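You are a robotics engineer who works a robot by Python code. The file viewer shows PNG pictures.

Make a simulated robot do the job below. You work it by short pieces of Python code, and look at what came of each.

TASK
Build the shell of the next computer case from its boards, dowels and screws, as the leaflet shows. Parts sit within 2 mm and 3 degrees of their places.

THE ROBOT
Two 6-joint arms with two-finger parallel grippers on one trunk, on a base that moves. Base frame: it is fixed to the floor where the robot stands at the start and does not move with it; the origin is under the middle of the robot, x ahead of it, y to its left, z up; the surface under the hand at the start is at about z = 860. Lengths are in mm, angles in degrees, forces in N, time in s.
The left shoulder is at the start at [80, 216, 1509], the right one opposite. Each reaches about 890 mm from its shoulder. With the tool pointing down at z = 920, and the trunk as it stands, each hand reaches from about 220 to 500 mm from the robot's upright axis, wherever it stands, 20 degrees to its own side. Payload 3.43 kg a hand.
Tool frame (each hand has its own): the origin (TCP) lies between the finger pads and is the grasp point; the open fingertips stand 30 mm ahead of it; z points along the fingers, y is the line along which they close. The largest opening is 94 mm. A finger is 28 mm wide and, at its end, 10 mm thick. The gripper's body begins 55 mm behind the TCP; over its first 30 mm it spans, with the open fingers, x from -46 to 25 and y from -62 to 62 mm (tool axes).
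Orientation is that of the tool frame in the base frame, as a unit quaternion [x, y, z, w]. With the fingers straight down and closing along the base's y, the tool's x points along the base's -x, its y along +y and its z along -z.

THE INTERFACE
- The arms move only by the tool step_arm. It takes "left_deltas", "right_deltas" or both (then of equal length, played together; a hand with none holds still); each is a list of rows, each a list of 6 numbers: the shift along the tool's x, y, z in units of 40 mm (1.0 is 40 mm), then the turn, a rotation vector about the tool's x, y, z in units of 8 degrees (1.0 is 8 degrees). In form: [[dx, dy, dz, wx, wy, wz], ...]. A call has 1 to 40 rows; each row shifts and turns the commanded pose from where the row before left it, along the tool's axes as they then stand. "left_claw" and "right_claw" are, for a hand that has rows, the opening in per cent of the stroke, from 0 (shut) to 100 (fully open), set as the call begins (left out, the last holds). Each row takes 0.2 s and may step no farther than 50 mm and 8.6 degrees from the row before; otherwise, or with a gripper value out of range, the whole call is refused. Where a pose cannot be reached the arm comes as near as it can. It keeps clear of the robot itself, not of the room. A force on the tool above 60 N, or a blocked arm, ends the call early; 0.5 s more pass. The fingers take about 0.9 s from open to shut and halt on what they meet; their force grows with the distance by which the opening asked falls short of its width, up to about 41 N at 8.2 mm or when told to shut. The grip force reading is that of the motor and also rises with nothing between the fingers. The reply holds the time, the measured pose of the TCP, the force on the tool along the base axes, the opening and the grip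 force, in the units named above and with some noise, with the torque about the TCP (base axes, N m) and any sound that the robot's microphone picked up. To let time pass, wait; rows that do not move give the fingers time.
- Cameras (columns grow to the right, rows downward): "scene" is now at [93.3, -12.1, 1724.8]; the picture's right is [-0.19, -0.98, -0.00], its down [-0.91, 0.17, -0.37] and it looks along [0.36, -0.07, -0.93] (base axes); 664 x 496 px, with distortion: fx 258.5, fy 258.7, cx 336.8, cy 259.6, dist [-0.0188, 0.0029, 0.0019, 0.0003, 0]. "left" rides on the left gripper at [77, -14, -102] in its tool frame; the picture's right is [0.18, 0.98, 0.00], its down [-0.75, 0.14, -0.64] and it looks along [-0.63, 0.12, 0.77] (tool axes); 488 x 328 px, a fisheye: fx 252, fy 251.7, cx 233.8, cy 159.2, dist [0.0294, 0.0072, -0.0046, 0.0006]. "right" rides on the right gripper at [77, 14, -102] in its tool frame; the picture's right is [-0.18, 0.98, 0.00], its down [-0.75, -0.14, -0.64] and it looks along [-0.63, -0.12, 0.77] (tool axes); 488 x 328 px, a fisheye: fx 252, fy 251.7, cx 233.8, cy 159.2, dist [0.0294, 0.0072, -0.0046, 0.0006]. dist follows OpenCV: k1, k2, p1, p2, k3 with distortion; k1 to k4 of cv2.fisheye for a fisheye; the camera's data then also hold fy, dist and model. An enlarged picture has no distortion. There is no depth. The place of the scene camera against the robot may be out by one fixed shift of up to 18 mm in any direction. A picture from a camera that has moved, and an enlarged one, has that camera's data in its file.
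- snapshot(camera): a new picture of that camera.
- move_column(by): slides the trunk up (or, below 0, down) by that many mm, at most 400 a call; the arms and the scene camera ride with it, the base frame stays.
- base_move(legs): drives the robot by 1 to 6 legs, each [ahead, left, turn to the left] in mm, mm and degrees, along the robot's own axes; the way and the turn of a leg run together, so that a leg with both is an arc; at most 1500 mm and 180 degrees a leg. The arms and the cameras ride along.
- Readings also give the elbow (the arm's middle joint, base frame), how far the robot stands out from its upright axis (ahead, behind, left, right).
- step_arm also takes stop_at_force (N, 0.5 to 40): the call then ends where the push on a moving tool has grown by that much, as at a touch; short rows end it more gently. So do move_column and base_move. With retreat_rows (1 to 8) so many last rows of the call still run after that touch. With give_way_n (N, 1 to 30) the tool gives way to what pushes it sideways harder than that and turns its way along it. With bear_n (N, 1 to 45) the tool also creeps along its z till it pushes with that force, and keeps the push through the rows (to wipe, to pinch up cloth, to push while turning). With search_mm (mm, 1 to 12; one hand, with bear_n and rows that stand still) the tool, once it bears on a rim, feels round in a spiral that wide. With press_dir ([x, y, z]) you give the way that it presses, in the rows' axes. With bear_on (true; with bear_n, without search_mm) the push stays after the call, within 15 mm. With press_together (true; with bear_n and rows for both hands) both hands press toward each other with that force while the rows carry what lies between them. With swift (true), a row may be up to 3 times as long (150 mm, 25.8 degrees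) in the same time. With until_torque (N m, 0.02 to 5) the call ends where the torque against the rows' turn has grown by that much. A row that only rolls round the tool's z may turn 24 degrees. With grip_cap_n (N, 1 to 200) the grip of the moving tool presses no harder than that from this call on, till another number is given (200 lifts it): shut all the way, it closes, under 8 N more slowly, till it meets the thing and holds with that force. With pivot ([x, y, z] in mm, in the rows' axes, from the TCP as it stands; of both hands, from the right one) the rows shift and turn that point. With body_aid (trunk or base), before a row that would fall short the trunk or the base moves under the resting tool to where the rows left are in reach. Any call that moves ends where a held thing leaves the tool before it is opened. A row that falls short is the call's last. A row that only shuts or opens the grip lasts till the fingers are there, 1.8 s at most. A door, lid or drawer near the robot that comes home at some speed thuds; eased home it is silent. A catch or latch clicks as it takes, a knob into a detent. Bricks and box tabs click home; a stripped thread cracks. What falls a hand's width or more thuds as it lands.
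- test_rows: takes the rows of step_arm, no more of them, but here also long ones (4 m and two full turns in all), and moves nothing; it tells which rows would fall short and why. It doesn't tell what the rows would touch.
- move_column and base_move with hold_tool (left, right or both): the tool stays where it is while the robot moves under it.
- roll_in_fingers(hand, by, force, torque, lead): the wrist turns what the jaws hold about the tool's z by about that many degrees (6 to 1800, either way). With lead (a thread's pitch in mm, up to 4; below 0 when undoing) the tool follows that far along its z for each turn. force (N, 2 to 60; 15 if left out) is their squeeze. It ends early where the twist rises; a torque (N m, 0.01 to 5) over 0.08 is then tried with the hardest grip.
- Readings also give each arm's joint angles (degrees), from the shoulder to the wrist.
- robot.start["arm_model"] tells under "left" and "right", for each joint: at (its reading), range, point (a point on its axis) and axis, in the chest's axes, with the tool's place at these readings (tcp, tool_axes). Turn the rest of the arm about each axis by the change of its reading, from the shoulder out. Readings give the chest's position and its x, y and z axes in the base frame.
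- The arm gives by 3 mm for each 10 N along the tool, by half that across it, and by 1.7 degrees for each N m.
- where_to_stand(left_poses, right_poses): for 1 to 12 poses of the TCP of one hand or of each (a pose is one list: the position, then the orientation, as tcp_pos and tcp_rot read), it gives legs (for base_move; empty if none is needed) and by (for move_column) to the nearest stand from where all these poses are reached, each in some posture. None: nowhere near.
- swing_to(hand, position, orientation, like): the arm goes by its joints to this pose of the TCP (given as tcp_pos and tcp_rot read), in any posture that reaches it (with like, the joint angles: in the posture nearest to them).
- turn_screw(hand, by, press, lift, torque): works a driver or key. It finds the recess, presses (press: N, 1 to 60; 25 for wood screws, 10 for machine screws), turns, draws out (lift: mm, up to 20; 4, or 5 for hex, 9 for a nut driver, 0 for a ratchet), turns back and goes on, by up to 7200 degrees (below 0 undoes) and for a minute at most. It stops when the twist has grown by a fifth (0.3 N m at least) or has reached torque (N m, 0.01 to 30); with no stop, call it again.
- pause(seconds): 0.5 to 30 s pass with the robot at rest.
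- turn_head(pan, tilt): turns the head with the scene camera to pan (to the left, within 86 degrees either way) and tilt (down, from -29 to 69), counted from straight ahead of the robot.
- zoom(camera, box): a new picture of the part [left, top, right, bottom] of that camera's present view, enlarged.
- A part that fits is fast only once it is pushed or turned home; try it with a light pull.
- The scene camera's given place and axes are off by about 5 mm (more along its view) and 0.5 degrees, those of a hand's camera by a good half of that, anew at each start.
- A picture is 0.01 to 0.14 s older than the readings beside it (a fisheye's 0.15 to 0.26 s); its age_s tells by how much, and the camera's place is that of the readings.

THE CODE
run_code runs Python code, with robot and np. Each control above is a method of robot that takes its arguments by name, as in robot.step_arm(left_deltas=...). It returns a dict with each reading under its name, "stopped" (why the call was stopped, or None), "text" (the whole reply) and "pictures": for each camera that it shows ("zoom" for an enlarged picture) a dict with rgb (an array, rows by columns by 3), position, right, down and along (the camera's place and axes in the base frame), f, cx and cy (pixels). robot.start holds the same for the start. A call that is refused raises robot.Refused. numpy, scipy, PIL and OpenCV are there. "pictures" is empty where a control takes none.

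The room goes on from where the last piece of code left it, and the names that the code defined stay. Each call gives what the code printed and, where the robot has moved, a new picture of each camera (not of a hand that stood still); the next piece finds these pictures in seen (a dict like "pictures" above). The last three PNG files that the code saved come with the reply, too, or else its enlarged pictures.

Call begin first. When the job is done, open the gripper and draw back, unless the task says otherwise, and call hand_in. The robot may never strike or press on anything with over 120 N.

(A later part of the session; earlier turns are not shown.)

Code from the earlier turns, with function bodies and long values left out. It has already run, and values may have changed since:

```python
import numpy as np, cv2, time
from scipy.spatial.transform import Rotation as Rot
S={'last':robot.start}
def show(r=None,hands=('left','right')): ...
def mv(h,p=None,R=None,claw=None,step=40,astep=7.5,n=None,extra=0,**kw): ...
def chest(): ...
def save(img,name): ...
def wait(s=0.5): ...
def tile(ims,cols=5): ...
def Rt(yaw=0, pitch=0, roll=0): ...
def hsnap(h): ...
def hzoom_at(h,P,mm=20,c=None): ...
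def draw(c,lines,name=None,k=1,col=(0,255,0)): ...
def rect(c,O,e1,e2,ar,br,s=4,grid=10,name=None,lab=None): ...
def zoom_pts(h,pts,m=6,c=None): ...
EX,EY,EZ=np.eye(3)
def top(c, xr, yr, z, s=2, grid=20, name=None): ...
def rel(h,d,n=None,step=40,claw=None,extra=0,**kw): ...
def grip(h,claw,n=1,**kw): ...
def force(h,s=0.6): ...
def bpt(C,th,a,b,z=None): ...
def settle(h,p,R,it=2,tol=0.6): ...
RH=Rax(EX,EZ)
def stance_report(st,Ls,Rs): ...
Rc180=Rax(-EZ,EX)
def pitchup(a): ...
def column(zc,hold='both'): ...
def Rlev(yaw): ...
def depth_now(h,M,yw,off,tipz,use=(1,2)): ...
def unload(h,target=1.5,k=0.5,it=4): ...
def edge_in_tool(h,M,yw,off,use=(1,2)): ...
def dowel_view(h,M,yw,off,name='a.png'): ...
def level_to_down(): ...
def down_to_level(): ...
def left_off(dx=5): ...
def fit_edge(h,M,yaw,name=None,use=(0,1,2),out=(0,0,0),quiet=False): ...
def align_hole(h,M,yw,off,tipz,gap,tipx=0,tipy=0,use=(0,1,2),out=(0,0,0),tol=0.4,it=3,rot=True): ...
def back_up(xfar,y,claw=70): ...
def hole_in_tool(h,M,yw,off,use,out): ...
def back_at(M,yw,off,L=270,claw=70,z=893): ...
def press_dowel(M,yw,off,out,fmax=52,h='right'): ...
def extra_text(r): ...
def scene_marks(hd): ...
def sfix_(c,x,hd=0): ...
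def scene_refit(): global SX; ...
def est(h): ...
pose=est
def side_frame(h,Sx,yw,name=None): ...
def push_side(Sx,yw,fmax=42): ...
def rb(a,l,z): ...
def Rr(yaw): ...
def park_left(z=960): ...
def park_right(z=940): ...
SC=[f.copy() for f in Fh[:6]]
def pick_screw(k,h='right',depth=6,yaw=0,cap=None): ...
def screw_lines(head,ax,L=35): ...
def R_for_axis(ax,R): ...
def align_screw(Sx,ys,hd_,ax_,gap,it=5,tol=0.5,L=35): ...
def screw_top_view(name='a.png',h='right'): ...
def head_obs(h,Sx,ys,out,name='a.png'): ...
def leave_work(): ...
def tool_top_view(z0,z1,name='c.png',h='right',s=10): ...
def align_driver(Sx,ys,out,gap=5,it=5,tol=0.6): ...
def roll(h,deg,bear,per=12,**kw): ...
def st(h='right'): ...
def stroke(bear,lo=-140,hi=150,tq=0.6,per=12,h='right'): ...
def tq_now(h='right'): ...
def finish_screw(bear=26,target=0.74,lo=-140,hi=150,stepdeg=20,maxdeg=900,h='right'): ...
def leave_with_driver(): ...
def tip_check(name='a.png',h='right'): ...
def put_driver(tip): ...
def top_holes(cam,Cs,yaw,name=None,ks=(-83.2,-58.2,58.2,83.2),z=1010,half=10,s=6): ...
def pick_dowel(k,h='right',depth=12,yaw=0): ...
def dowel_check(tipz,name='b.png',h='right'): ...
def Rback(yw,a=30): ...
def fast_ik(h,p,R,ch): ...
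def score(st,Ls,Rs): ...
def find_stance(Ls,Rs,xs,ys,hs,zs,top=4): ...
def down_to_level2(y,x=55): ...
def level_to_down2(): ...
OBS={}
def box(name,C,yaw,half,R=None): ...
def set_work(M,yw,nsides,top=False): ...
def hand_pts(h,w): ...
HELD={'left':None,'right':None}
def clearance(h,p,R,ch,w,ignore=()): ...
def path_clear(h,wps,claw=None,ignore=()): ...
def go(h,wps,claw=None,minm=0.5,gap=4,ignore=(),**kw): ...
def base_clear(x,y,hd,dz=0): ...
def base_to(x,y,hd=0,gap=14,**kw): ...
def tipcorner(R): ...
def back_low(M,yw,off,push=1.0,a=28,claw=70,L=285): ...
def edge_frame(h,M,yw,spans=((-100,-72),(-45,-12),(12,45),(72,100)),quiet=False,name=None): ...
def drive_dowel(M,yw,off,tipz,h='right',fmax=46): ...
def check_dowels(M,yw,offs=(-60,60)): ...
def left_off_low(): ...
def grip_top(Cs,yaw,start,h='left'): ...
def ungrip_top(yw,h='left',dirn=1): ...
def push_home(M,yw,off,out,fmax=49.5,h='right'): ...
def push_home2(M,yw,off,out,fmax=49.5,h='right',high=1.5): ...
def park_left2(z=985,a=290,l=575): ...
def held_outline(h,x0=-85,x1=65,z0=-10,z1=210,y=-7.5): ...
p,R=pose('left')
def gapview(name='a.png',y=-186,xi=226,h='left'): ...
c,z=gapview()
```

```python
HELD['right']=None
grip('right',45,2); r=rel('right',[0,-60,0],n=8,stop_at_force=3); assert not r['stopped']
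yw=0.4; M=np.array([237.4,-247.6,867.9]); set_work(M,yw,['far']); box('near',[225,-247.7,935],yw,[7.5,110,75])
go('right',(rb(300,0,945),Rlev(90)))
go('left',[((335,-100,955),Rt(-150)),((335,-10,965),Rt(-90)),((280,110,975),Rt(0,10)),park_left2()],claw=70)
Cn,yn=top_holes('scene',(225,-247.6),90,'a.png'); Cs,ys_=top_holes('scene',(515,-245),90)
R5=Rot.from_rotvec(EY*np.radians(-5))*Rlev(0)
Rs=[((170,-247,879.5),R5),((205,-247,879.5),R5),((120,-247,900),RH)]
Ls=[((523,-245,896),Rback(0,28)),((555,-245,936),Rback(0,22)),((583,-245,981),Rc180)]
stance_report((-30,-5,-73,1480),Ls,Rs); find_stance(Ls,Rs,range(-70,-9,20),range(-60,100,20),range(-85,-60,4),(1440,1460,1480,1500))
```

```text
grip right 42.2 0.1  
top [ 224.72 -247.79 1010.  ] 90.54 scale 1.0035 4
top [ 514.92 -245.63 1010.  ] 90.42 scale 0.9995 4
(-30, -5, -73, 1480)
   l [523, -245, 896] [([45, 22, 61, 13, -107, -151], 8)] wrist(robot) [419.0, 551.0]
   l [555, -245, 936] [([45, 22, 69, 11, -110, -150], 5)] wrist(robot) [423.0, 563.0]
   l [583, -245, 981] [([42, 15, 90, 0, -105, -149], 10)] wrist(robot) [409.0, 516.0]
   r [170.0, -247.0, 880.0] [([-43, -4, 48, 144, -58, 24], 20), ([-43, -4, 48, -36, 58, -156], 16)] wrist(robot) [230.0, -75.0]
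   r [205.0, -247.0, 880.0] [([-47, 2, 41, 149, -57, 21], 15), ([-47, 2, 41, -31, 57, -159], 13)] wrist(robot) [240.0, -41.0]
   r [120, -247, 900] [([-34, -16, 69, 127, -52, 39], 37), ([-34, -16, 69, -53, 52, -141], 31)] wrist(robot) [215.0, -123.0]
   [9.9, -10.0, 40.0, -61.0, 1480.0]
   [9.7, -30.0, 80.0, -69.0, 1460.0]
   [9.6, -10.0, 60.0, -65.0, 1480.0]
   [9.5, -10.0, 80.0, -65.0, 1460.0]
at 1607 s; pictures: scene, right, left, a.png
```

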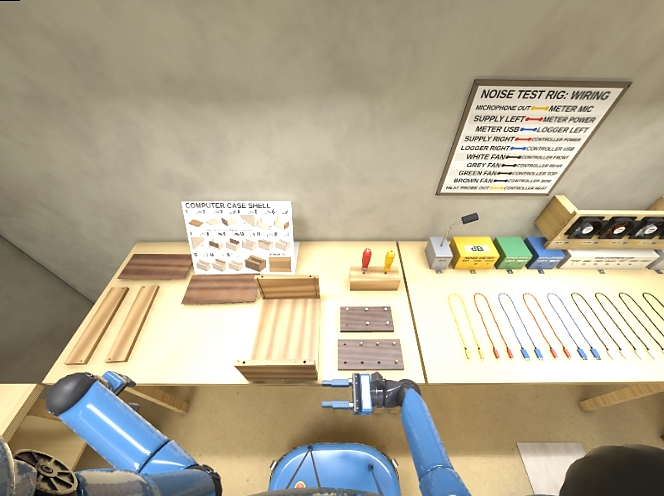

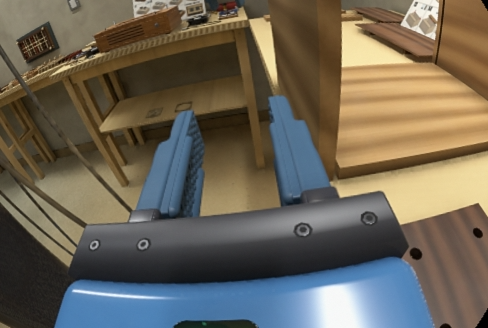

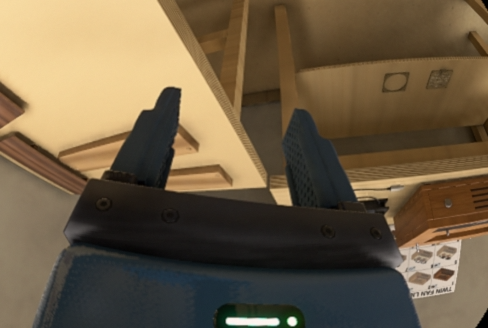

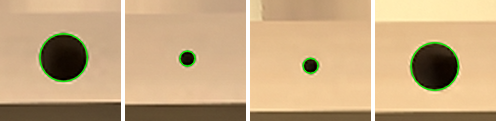

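```python
base_to(-175,-410,0.6); base_to(-175,-150,0); base_to(-175,-150,-32); base_to(-175,100,-32); base_to(-175,100,-70); show()
go('right',(rb(280,-20,925),Rlev(0)))
base_to(-35,25,-70); column(1475); show()
```

```text
base [-177.3 -410.6    0.6] [-178.1, -409.5, 0.6]
base [-172.8 -145.4    0.2] [-171.4, -144.7, 0.4]
base [-175.5 -151.3  -31.6] [-174.3, -150.3, -31.6]
base [-175.1  103.1  -31.6] [-172.3, 102.1, -31.8]
base [-174.5   99.4  -69.4] [-173.7, 99.6, -69.2]
t 1621.1 stopped: None
  left [464.4, 28.5, 984.2] x [-0.915, 0.149, -0.375] z [0.369, -0.061, -0.927] F [-0.7, -0.1, 0.9] T [0.0, 0.0, 0.01] w 65.9 g 0.1
  right [-71.9, -181.8, 944.6] x [-0.001, 0.007, 1.0] z [0.941, 0.338, -0.001] F [0.5, -0.2, -0.8] T [0.03, -0.01, -0.03] w 42.2 g 0.1
base [-36.8  27.3 -69.5] [-29.6, 25.5, -69.5]
column [-35.0, 26.9, 1476.8] None 
t 1625.7 stopped: None
  left [603.1, -44.8, 985.3] x [-0.915, 0.152, -0.373] z [0.367, -0.064, -0.928] F [0.4, 0.0, -0.2] T [-0.03, 0.01, 0.01] w 65.9 g 0.0
  right [44.0, -242.4, 925.1] x [-0.0, 0.001, 1.0] z [1.0, 0.004, -0.0] F [-0.5, 0.5, 0.2] T [0.01, -0.02, 0.0] w 42.2 g 0.1
at 1626 s; pictures: scene, right, left
```

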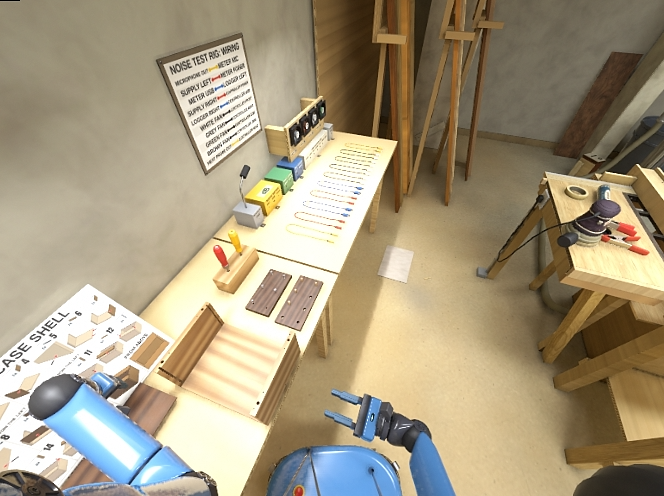

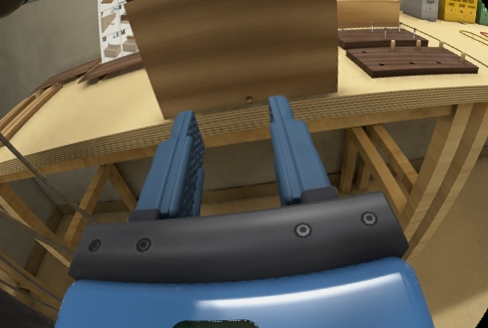

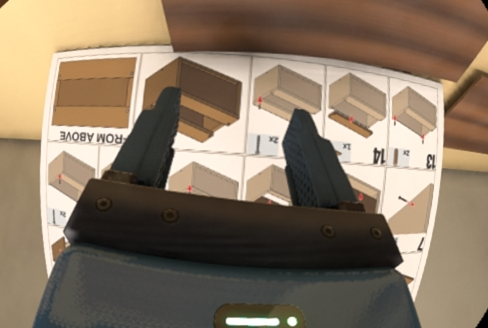

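```python
go('left',[((585,-60,990),Rt(-60,5)),((590,-110,990),Rt(-140)),((592,-160,985),Rc180),((588,-245,981),Rc180)],claw=70)
back_low(M,yw,0,L=285)
go('right',((130,-247.7,880),Rlev(yw)),claw=100); wait()
Sx,ys=side_frame('right',[217.3,-247.8,867.6],yw,'a.png'); show()
```

```text
Traceback (most recent call last):
  File "code158", line 2, in <module>
    back_low(M,yw,0,L=285)
    ~~~~~~~~^^^^^^^^^^^^^^
  File "code117", line 5, in back_low
    go('left',[(P+n*32+[0,0,40],Rback(yw,a-6)),(P+n*12+[0,0,14],R)],claw=claw)
    ~~^^^^^^^^^^^^^^^^^^^^^^^^^^^^^^^^^^^^^^^^^^^^^^^^^^^^^^^^^^^^^^^^^^^^^^^^
  File "code116", line 56, in go
    if c_[0]<gap: raise RuntimeError('too close: %s'%(c_,))
                  ^^^^^^^^^^^^^^^^^^^^^^^^^^^^^^^^^^^^^^^^^
RuntimeError: too close: (-5.7, 'leaflet', array([ 583., -246.,  947.]))
at 1633 s; pictures: scene, right, left
```

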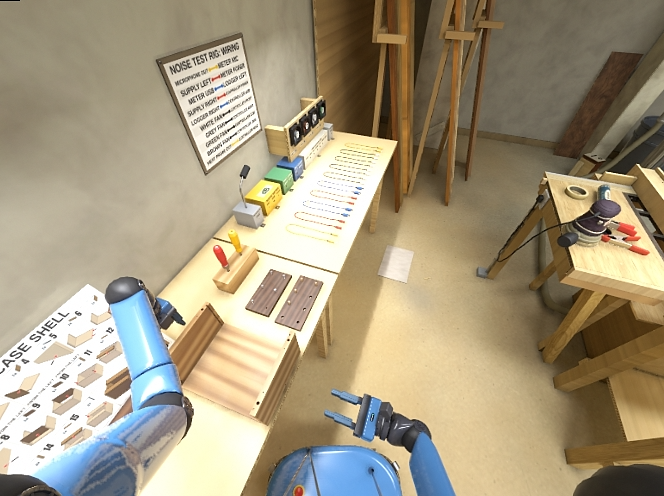

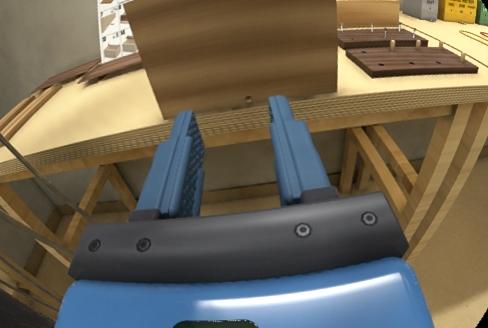

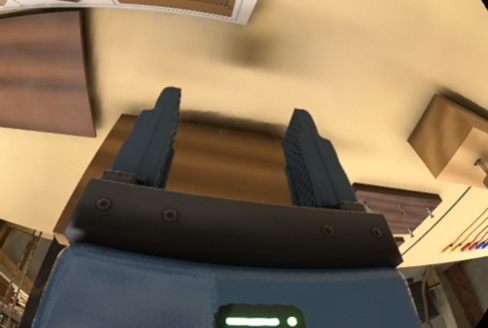

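```python
n=bpt([0,0,0],yw,1,0);t=np.cross(EZ,n); ch=chest()
for a in (25,28):
  for off in (0,-12,-25,-40):
    R=Rback(yw,a); P=np.array(M)+t*off+n*285; P[2]=863-R.apply([14,0,30])[2]; P[:2]-=tipcorner(R)[:2]
    print(a,off,P.round(),[ (round(clearance('left',P+n*d,R,ch,66,ignore=('bench','far','bottom'))[0],1)) for d in (0,6,12,18)],clearance('left',P+n*12,R,ch,66,ignore=('bench','far','bottom'))[1])
c=hsnap('left'); top(c,(520,700),(-330,-150),860,4,10,'a.png')
z=zoom_pts('scene',[[600,-300,860],[800,-300,1150],[600,-150,860],[800,-150,1150]],6)
Cl,Rl_,hl=OBS['leaflet']; L=Cl+Rl_.apply([[-hl[0],-hl[1],0],[hl[0],-hl[1],0],[hl[0],hl[1],0],[-hl[0],hl[1],0],[-hl[0],-hl[1],0]]); print(L); draw(z,[L],'b.png');
```

```text
25 0 [ 548. -245.  896.] [0.1, 5.3, 10.6, 9.6] leaflet
25 -12 [ 548. -257.  896.] [0.1, 5.4, 10.7, 9.7] leaflet
25 -25 [ 548. -270.  896.] [0.2, 5.5, 10.8, 9.6] leaflet
25 -40 [ 548. -285.  896.] [0.3, 5.6, 10.9, 9.6] leaflet
28 0 [ 549. -245.  896.] [8.0, 13.3, 9.2, 3.9] leaflet
28 -12 [ 549. -257.  896.] [8.0, 13.3, 9.4, 4.1] leaflet
28 -25 [ 549. -270.  896.] [8.1, 13.4, 9.3, 4.0] leaflet
28 -40 [ 549. -285.  896.] [8.2, 13.5, 9.2, 3.9] leaflet
[[ 625.3  -252.    859.18]
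 [ 775.53 -252.   1141.73]
 [ 775.53  172.   1141.73]
 [ 625.3   172.    859.18]
 [ 625.3  -252.    859.18]]
at 1633 s; pictures: a.png, b.png
```

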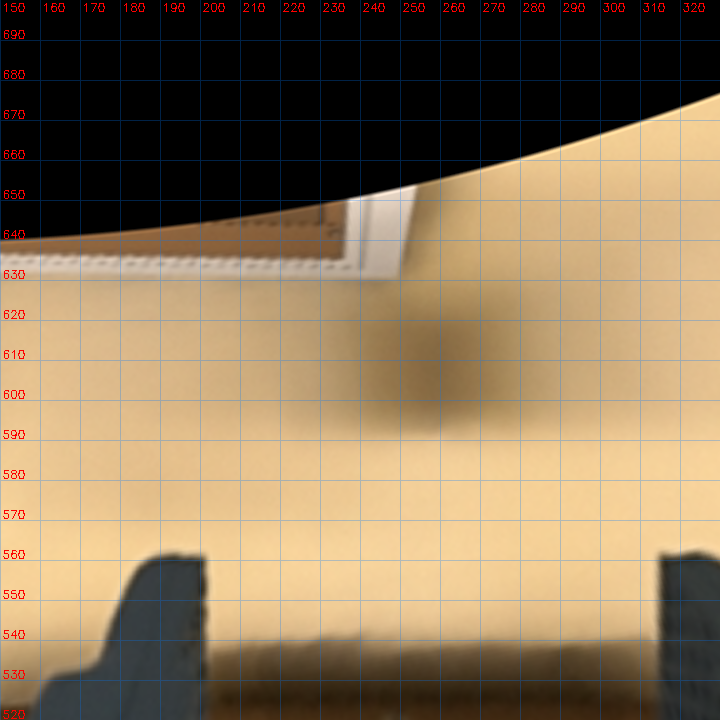

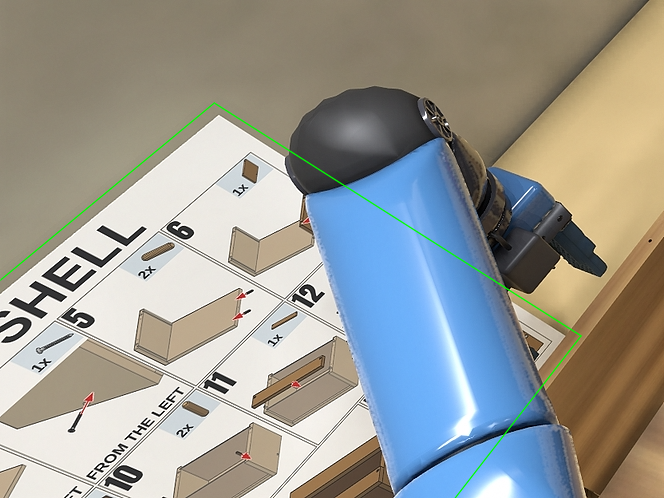

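```python
box('leaflet',[704,-38,1000.45],0,[160,212,6],Rot.from_euler('y',-62,degrees=True))
column(1503)
Cs,ys_=top_holes('scene',(515,-245.6),90.4,None,ks=(-83.2,-58.2,58.2))
yg=ys_-180; Pg=np.array([Cs[0],Cs[1],0])+bpt([0,0,0],ys_,-35,0)
go('left',[((600,-290,1020),Rt(-170)),((590,-290,1052),Rt(-130)),((Pg[0],Pg[1],1052),Rt(yg))],claw=52)
grip_top(Pg,yg,np.array([Pg[0],Pg[1],1052]))
p,R=pose('left'); r=mv('left',p+[0,-49,0.3],Rt(-90),n=10,stop_at_force=10); assert not r['stopped']; wait(); show(hands=['left'])
Cn,yn=top_holes('scene',(225,-296),90,'a.png')
```

```text
column [-35.0, 25.4, 1498.4] None 
top [ 516.68 -246.88 1010.  ] 90.36 scale 1.0017 3
  grip left 19.2 41.2  
[-2.56  0.06  1.19] [0.02, -0.01, 0.14]
STOPPED stopped in row 4 (left hand): the force on the tool changed by as much as was asked; the commanded pose now lies on the row's line, as far along as the tool got
Traceback (most recent call last):
  File "code160", line 7, in <module>
    p,R=pose('left'); r=mv('left',p+[0,-49,0.3],Rt(-90),n=10,stop_at_force=10); assert not r['stopped']; wait(); show(hands=['left'])
                                                                                       ^^^^^^^^^^^^^^^^
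AssertionError
at 1650 s; pictures: scene, right, left, 4218_zoom.png, 4219_zoom.png, 4220_zoom.png
```

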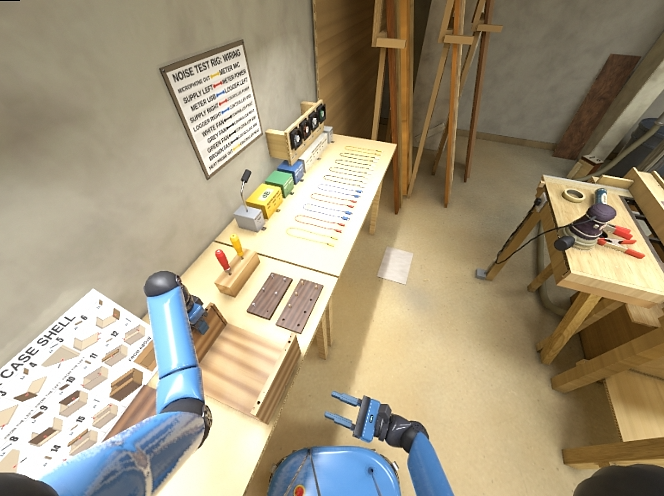

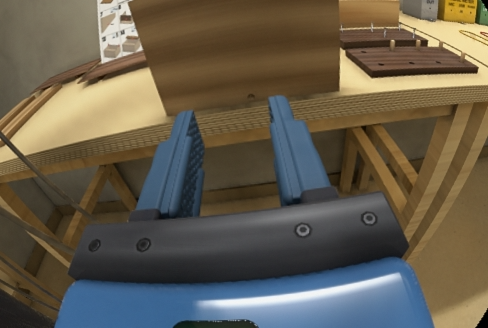

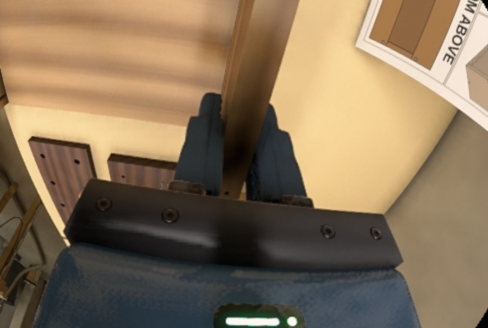

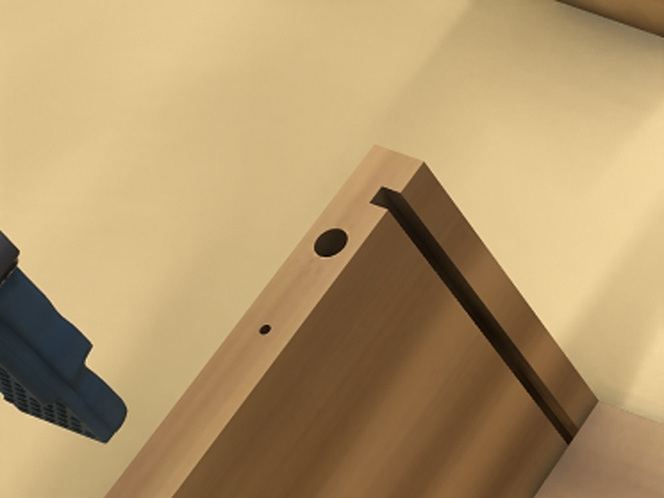

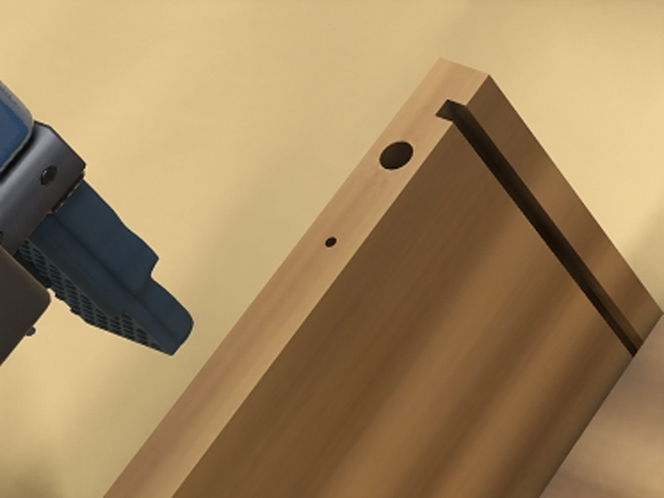

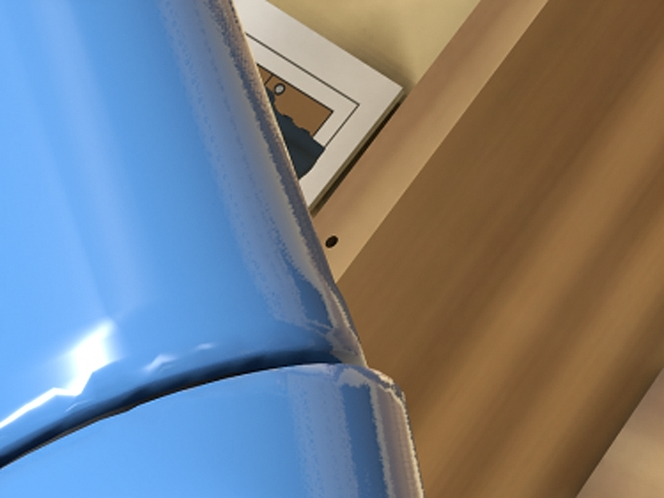

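```python
wait(); show(); print(S['last']['left_joint angles'])
Cn,yn=top_holes('scene',(225,-250),90,'a.png')
z=zoom_pts('scene',[[200,-380,860],[560,-380,1010],[200,-120,1010],[560,-120,860]],4); save(z['rgb'],'b.png')
```

```text
t 1650.1 stopped: None
  left [517.2, -292.4, 998.1] x [0.013, 1.0, 0.007] z [0.001, 0.007, -1.0] F [1.9, -2.2, -0.4] T [0.14, -0.19, -0.26] w 19.2 g 41.4
  right [44.8, -244.0, 925.4] x [0.0, -0.001, 1.0] z [1.0, 0.001, 0.0] F [0.4, 0.2, -0.1] T [0.01, 0.0, 0.0] w 42.2 g 0.1
[24.6, 16.4, 0.0, 88.0, -0.3, -104.7, -45.9]
top [ 229.68 -253.36 1010.  ] 89.1 scale 1.0017 4
at 1650 s; pictures: scene, right, a.png, b.png
```

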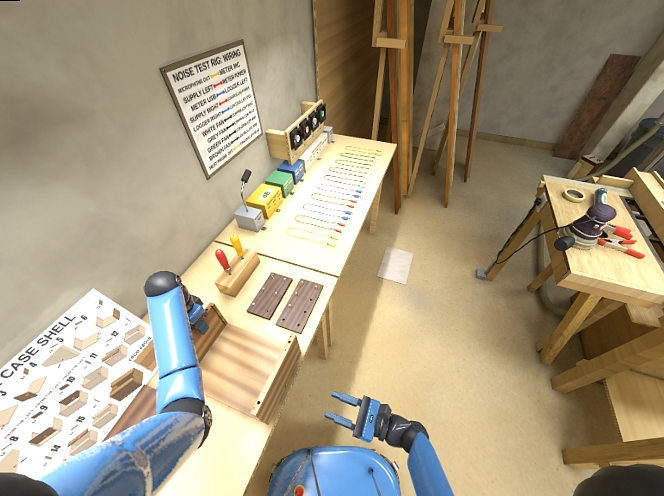

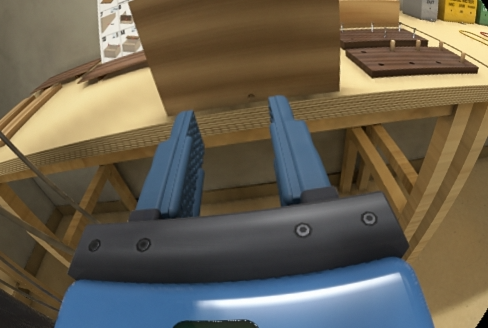

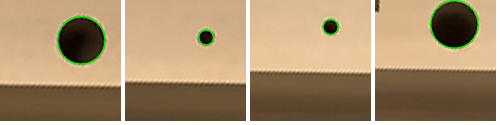

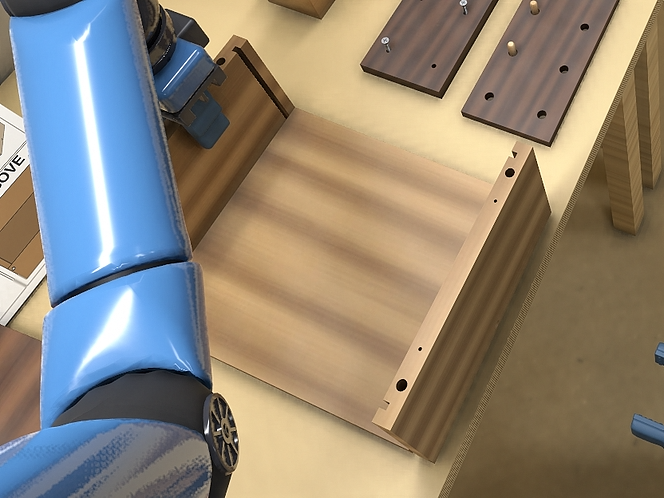

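```python
for i in range(4):
    r=rel('left',[-0.5,-9.6,0],n=4,stop_at_force=16); print(r['left_tcp_pos'],r['left_wrist_force'],r['left_wrist_torque'])
    if r['stopped']: break
wait(); Cn,yn=top_holes('scene',(227,-292),90,'a.png')
```

```text
[516.3, -297.0, 999.5] [3.0, 5.7, 0.9] [-0.09, -0.09, -0.47]
[515.2, -308.5, 999.6] [0.7, 4.3, 0.0] [0.15, -0.09, -0.64]
[515.0, -316.7, 998.9] [0.8, 5.3, 0.0] [-0.19, 0.03, -0.76]
[515.0, -327.9, 998.5] [0.1, 6.5, 2.6] [-0.35, -0.02, -0.75]
Traceback (most recent call last):
  File "code162", line 4, in <module>
    wait(); Cn,yn=top_holes('scene',(227,-292),90,'a.png')
                  ~~~~~~~~~^^^^^^^^^^^^^^^^^^^^^^^^^^^^^^^
  File "code105", line 13, in top_holes
    A=np.array([[1,a_] for a_,P in out]); sol=np.linalg.lstsq(A,np.array([P for a_,P in out]),rcond=None)[0]
                                              ~~~~~~~~~~~~~~~^^^^^^^^^^^^^^^^^^^^^^^^^^^^^^^^^^^^^^^^^^^^
numpy.linalg.LinAlgError: 1-dimensional array given. Array must be two-dimensional
at 1655 s; pictures: scene, right, left, 4266_zoom.png, 4267_zoom.png, 4268_zoom.png
```

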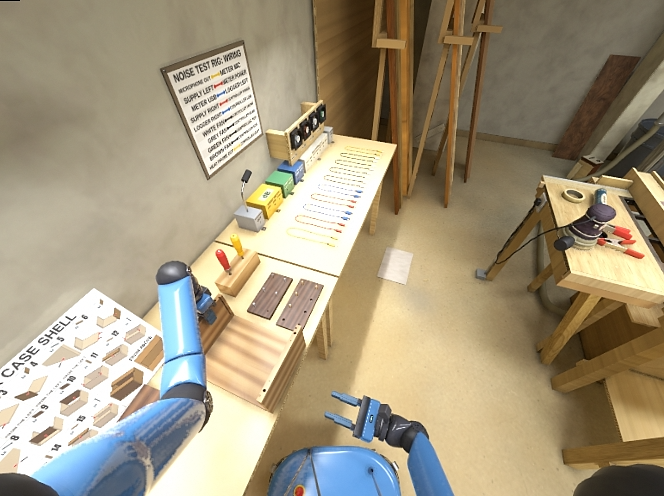

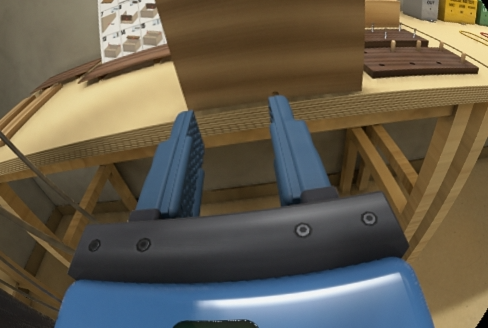

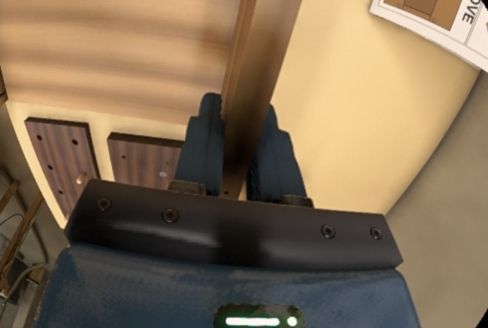

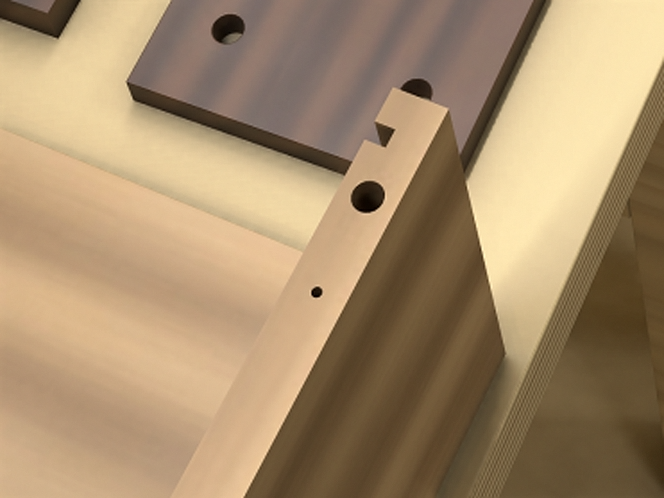

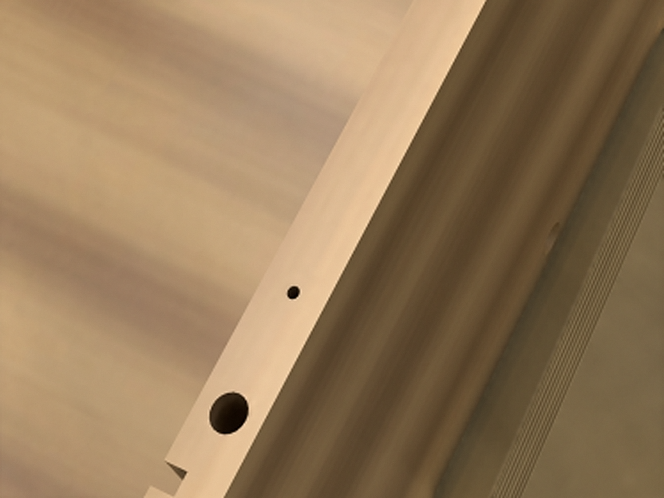

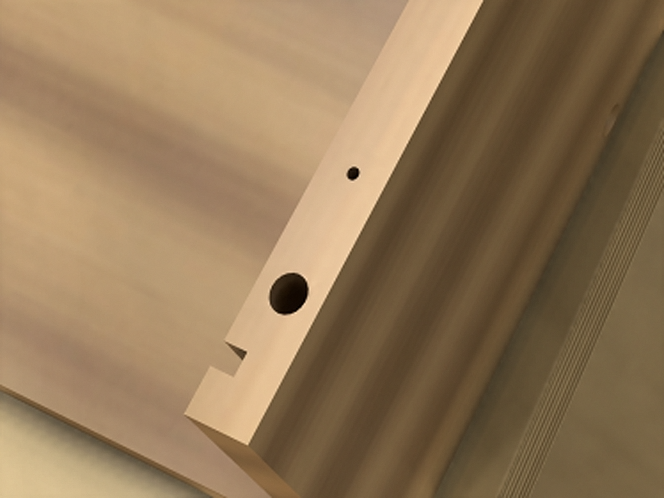

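```python
Cn,yn=top_holes('scene',(229,-280),87.5,None)
p,R=pose('left'); d=90.3-yn
r=mv('left',p+[-1,-3,0],Rot.from_euler('z',d+0.5,degrees=True)*R,n=8,stop_at_force=16); wait(); show(hands=['left'])
Cn,yn=top_holes('scene',(227,-294),90,'a.png')
```

```text
top [ 228.24 -281.3  1010.  ] 87.73 scale 1.0010 4
t 1657.8 stopped: None
  left [514.4, -330.6, 999.6] x [-0.02, 1.0, 0.0] z [0.0, 0.0, -1.0] F [0.5, 5.7, 1.3] T [-0.09, -0.04, -0.93] w 19.5 g 41.1
top [ 225.76 -294.22 1010.  ] 89.65 scale 1.0011 4
at 1658 s; pictures: scene, left, a.png
```

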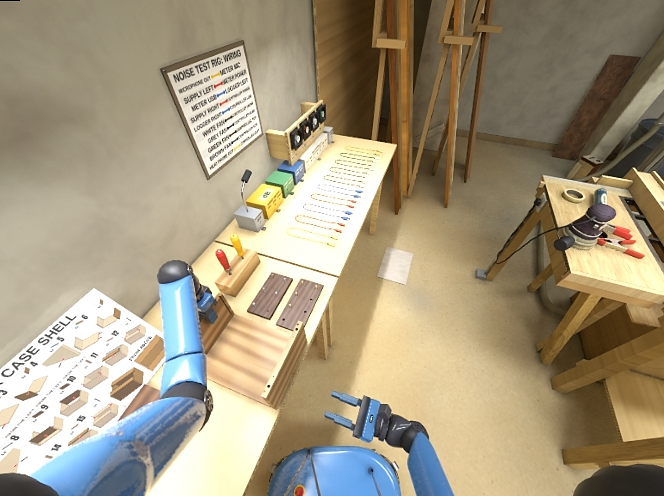

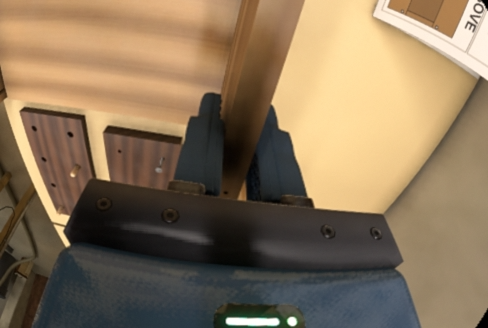

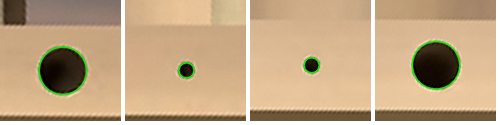

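```python
p,R=pose('left'); mv('left',p+[0,1.5,0],Rot.from_euler('z',-1.2,degrees=True)*R,n=2)
grip('left',52,2); r=rel('left',[0,0,54],n=6,stop_at_force=4); assert not r['stopped']
yw=-0.3; M=np.array([236.5,-294,867.9]); set_work(M,yw,['far']); box('near',[224.5,-294,935],yw,[7.5,110,75])
go('left',[((592,-300,1052),Rt(-130)),((596,-275,1015),Rt(-170)),((596,-265,1000),Rc180)],claw=70)
base_to(-35,-12,-69.5); column(1475); show()
go('left',((588,-296,981),Rc180))
Cs,ys_=top_holes('scene',(516,-295),90,None,ks=(-83.2,-58.2)); Cn,yn=top_holes('scene',(226,-294),90,'a.png')
n=bpt([0,0,0],yw,1,0);t=np.cross(EZ,n); ch=chest()
R=Rback(yw,28); P=np.array(M)+n*285; P[2]=863-R.apply([14,0,30])[2]; P[:2]-=tipcorner(R)[:2]
print(P,[clearance('left',P+n*d,R,ch,66,ignore=('bench','far','bottom')) for d in (0,6,12,18,30)])
```

```text
grip left 49.1 0.0  
base [-35.4 -13.  -69.5] [-36.5, -10.0, -69.4]
column [-34.9, -10.8, 1474.8] None 
t 1670.2 stopped: None
  left [597.6, -304.1, 1000.7] x [1.0, 0.008, -0.0] z [0.0, -0.006, -1.0] F [-0.1, 0.5, -0.9] T [-0.02, 0.01, -0.01] w 66.3 g 0.1
  right [44.4, -279.6, 925.4] x [0.0, 0.001, 1.0] z [1.0, -0.001, 0.0] F [-0.4, 0.5, 0.6] T [-0.02, 0.02, 0.02] w 42.2 g 0.1
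top [ 517.65 -296.21 1010.  ] 89.04 scale 0.9974 2
top [ 225.8  -294.16 1010.  ] 89.68 scale 1.0018 4
[ 547.94 -295.63  896.06] [(13.058616562100868, 'leaflet'), (15.674285274210245, 'leaflet'), (17.840491298891013, 'leaflet'), (14.457808505940909, 'leaflet'), (12.277339694225702, 'leaflet')]
at 1671 s; pictures: scene, right, left, a.png
```

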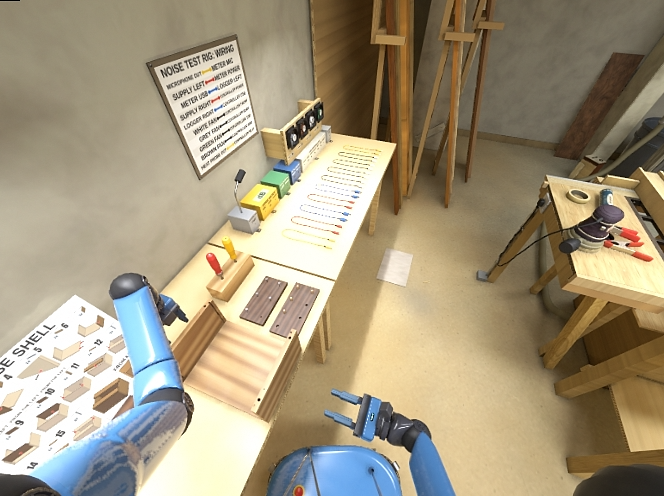

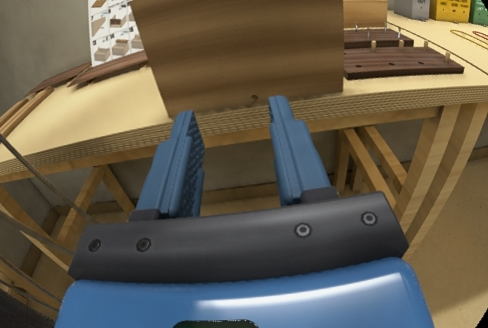

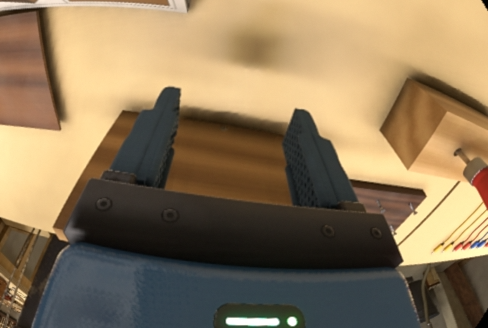

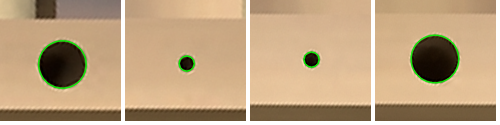

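```python
M=np.array([237.5,-294,867.9])
back_low(M,yw,0,L=285)
go('right',((135,-294,880),Rlev(yw)),claw=100); wait()
Sx,ys=side_frame('right',[217,-294,867.6],yw,'a.png'); show()
```

```text
backing [ 548.11 -294.65  895.23] [0.1, 0.15, -0.13]
side [ 216.19 -294.23  868.59] yaw -0.14 roll -0.01 20 0.04 4.2 0.06
t 1680.5 stopped: None
  left [548.4, -295.0, 894.7] x [0.885, -0.003, -0.466] z [-0.466, 0.003, -0.885] F [0.2, 0.0, 0.0] T [-0.04, 0.02, 0.03] w 66.3 g 0.1
  right [133.1, -296.9, 879.2] x [0.0, 0.004, 1.0] z [1.0, -0.004, 0.0] F [0.7, 0.4, -0.2] T [0.0, -0.01, -0.03] w 93.7 g 0.0
at 1680 s; pictures: scene, right, left, a.png
```

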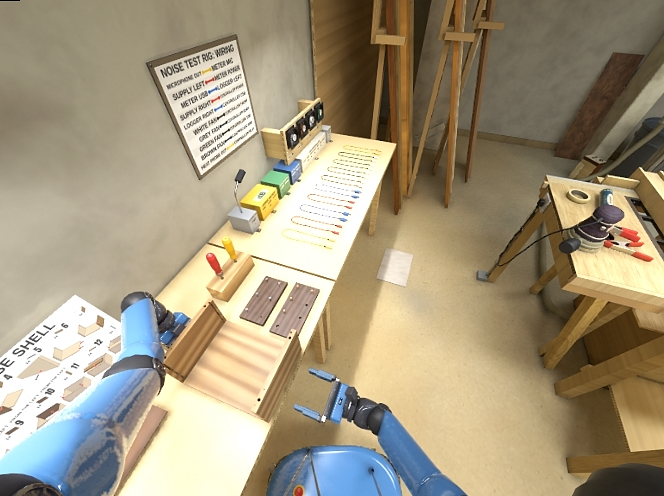

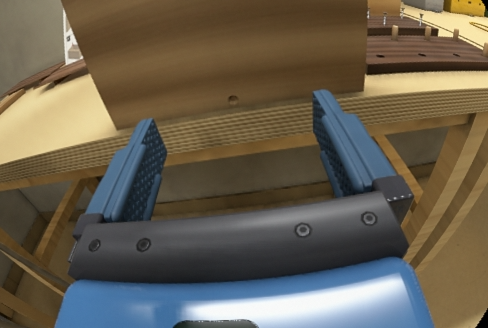

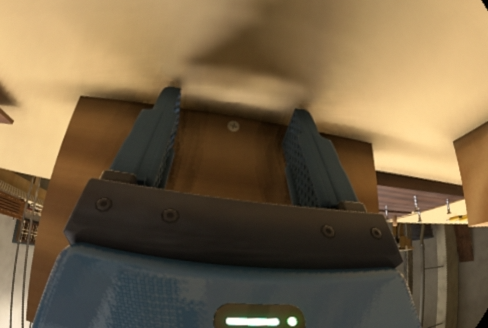

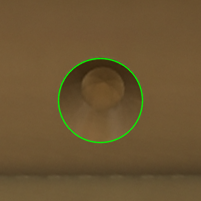

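```python
def push_side2(Sx,yw,fmax=42):
    n=bpt([0,0,0],yw,1,0); R=Rot.from_rotvec(np.cross(EZ,n)*np.radians(-5))*Rlev(yw)
    T=np.array(Sx)-n*(31.1+4); T[2]=880
    go('right',(T-n*10,R),claw=100,gap=2); settle('right',T,R,2); f=0
    for i in range(32):
        r=rel('right',n*(3 if f<fmax-6 else 1.5),n=3,extra=3)
        if r['stopped']: break
        F=np.array(r['right_mean force']); f=-F@n; pr,Rr=pose('right');pl,Rl=pose('left')
        gap=((pl+tipcorner(Rl))-(pr+Rr.apply([-14,0,30])))@n-300
        print('  F',F,'gap %.1f'%gap,pr,pl,r['left_wrist_force'],extra_text(r))
        if f>fmax-1.5 or abs(F[2])>12: break
    return n
n=push_side2(Sx,ys)
z=zoom_pts('scene',[[215,-200,860],[260,-170,880],[260,-200,860],[215,-170,880]],5); save(z['rgb'],'a.png')
```

```text
F [ 0.15 -0.12  0.01] gap 6.0 [ 184.69 -294.12  879.35] [ 548.24 -294.94  895.65] [-0.6, 0.7, 0.1] 
  F [-1.33 -0.45 -0.21] gap 4.8 [ 185.64 -293.55  879.82] [ 547.99 -294.94  895.78] [-0.7, -0.5, 0.2] 
  F [-7.61 -0.83  2.64] gap 4.3 [ 186.41 -292.88  879.87] [ 548.16 -294.2   896.25] [1.7, -0.8, -0.3] 
  F [-11.07  -0.39   2.22] gap 3.0 [ 189.11 -292.83  879.56] [ 549.53 -295.01  897.07] [4.0, -1.0, -0.7] 
  F [-15.35  -0.09   5.45] gap 2.8 [ 189.48 -293.61  878.61] [ 549.7  -294.79  897.86] [7.8, 0.5, 0.3] 
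  F [-16.96  -0.84   5.35] gap 2.7 [ 191.04 -293.07  878.59] [ 551.   -295.1   897.41] [9.0, 1.4, -0.3] 
  F [-21.35  -0.18   6.35] gap 1.9 [ 193.49 -292.95  878.86] [ 552.6  -295.24  897.87] [13.0, -0.2, 0.1] 
  F [-24.73  -0.49   7.51] gap 1.4 [ 195.6  -293.19  878.33] [ 554.1  -295.28  899.47] [14.6, 0.2, 0.5] 
  F [-27.6   -0.86   9.25] gap 0.6 [ 196.15 -292.53  878.49] [ 553.8  -295.78  899.62] [18.3, -1.1, 0.1] 
  F [-31.6   -0.43  11.6 ] gap -0.0 [ 198.85 -292.81  878.37] [ 555.79 -295.82  900.49] [21.0, 0.2, 0.5] 
  F [-34.36  -1.81  13.23] gap -1.1 [ 200.84 -291.96  878.37] [ 556.7  -295.84  900.45] [23.9, 0.3, -0.3]
at 1698 s; pictures: scene, right, left, a.png
```

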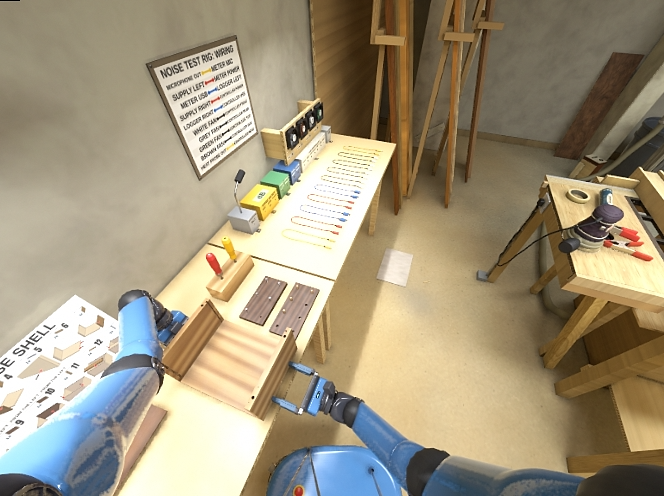

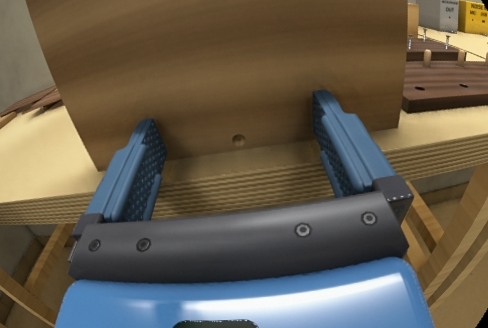

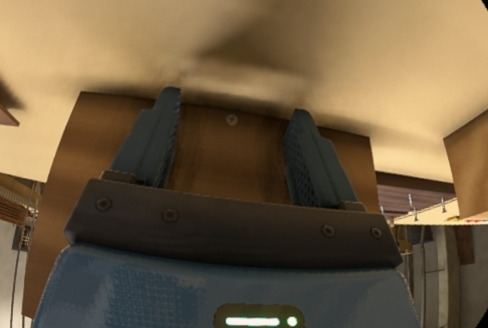

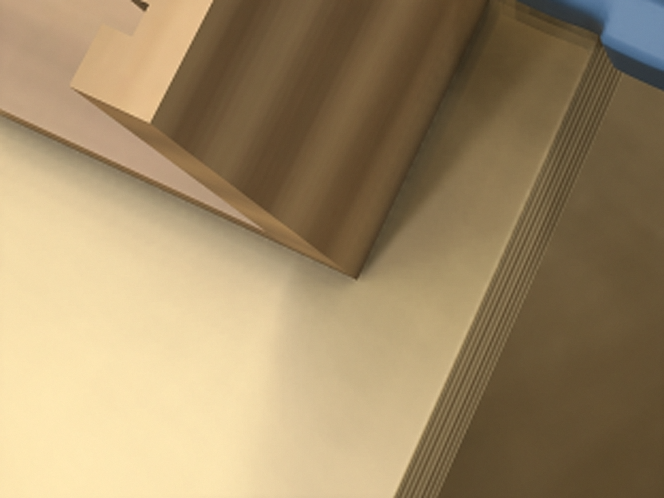

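```python
F=np.array([-34,0,13.])
for i in range(10):
    r=rel('right',n*2+[0,0,np.clip(F[2]*0.15,-1.5,1.5)],n=3,extra=3)
    if r['stopped']: break
    F=np.array(r['right_mean force']); f=-F@n; pr,Rr_=pose('right');pl,Rl=pose('left')
    gap=((pl+tipcorner(Rl))-(pr+Rr_.apply([-14,0,30])))@n-300
    print('  F',F,'gap %.1f'%gap,pr,pl,r['left_wrist_force'],extra_text(r))
    if f>43.5: break
rel('right',-n*30,n=10); rel('right',-n*40,n=3); wait()
Cn,yn=top_holes('scene',(233,-294),90,'a.png');Cs,ys_=top_holes('scene',(520,-295),90,None,ks=(-83.2,-58.2))
z=zoom_pts('scene',[[215,-200,860],[260,-170,880],[260,-200,860],[215,-170,880]],5); save(z['rgb'],'a.png'); show()
```

```text
F [-35.04   0.53   9.18] gap -1.3 [ 201.85 -292.6   877.87] [ 557.4  -295.75  901.5 ] [24.3, 0.4, -0.5] 
  F [-35.75  -0.48   5.76] gap -0.7 [ 203.03 -293.2   877.79] [ 558.94 -296.49  901.18] [27.6, 0.8, 0.4] 
  F [-36.49  -1.54   4.  ] gap -0.8 [ 204.1  -292.34  878.55] [ 559.88 -296.49  900.69] [30.4, 0.7, 0.1] 
  F [-40.59  -2.34   7.93] gap -0.7 [ 205.18 -292.71  878.4 ] [ 560.99 -296.83  902.14] [32.3, -0.1, -0.1] 
  F [-42.22  -1.4    7.53] gap -1.0 [ 206.54 -291.97  877.81] [ 561.98 -296.64  902.37] [34.2, -0.4, 1.1] 
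  F [-43.47  -0.48   3.66] gap -0.8 [ 207.76 -291.68  878.32] [ 563.31 -295.79  902.2 ] [36.4, 0.8, 0.4] 
  F [-46.24  -1.69   2.55] gap -0.9 [ 209.86 -291.79  879.52] [ 565.18 -296.89  903.03] [40.1, 1.9, 0.6] 
top [ 233.49 -293.24 1010.  ] 89.84 scale 1.0021 4
top [ 519.32 -293.3  1010.  ] 89.77 scale 1.0043 2
t 1711.0 stopped: None
  left [550.5, -294.8, 895.3] x [0.883, 0.001, -0.47] z [-0.47, 0.004, -0.883] F [4.8, 1.1, -1.5] T [-0.01, -0.11, -0.05] w 66.3 g 0.0
  right [158.5, -292.2, 883.8] x [-0.092, 0.006, 0.996] z [0.996, -0.008, 0.092] F [-0.2, 0.7, 0.1] T [-0.02, 0.01, 0.0] w 93.7 g 0.0
at 1711 s; pictures: scene, right, left, a.png
```

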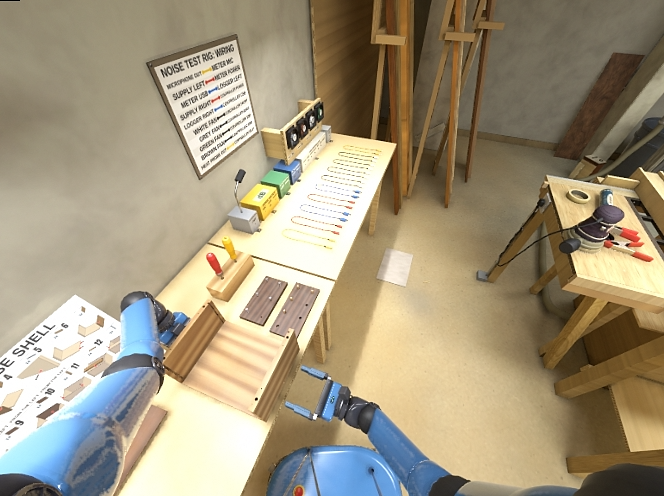

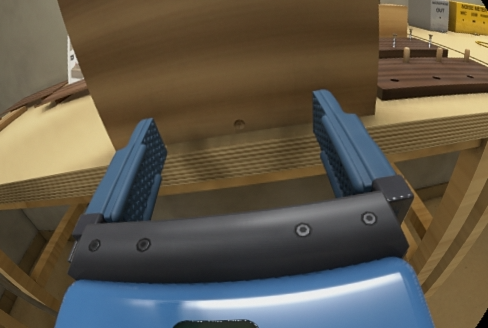

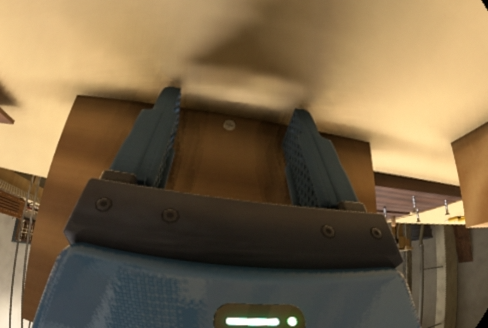

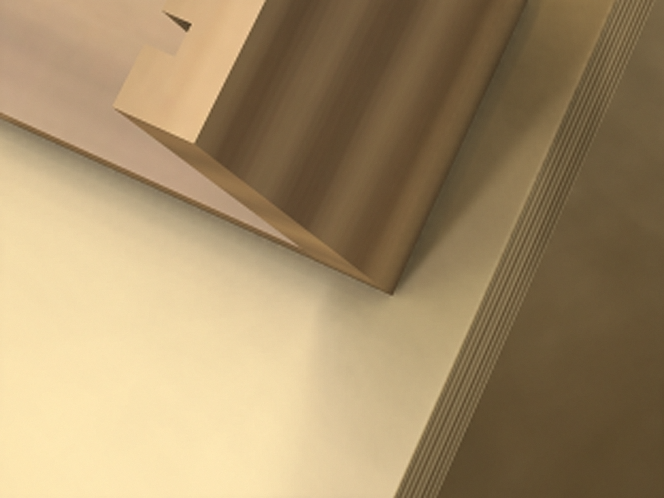

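```python
go('right',((95,-293,890),Rlev(0)))
r=rel('left',-n*29,n=12,stop_at_force=14); wait(); print(S['last']['left_mean force'])
Sx,ys=side_frame('right',[197,-293,867.9],-0.2,'a.png')
M=Sx+bpt([0,0,0],ys,15,0); yw=ys; set_work(M,yw,['far','near'])
left_off_low(); show()
print(SC)
```

```text
[4.63, -0.3, 0.1]
side [ 195.74 -294.5   868.09] yaw 0.05 roll -0.01 20 0.05 4.19 0.054
t 1717.8 stopped: None
  left [585.7, -298.1, 984.1] x [1.0, 0.004, 0.004] z [0.004, 0.002, -1.0] F [0.7, -0.5, -0.1] T [-0.01, 0.0, 0.01] w 66.3 g 0.1
  right [93.8, -294.1, 891.4] x [0.003, -0.006, 1.0] z [1.0, 0.003, -0.003] F [-0.2, -0.2, 0.5] T [-0.01, -0.02, 0.0] w 93.7 g 0.1
[array([ 397.86, -459.18,  894.45]), array([ 397.61, -529.6 ,  894.41]), array([ 397.79, -600.04,  894.25]), array([ 453.02, -459.16,  894.45]), array([ 453.08, -529.58,  894.37]), array([ 453.15, -600.  ,  894.29])]
at 1718 s; pictures: scene, right, left, a.png
```

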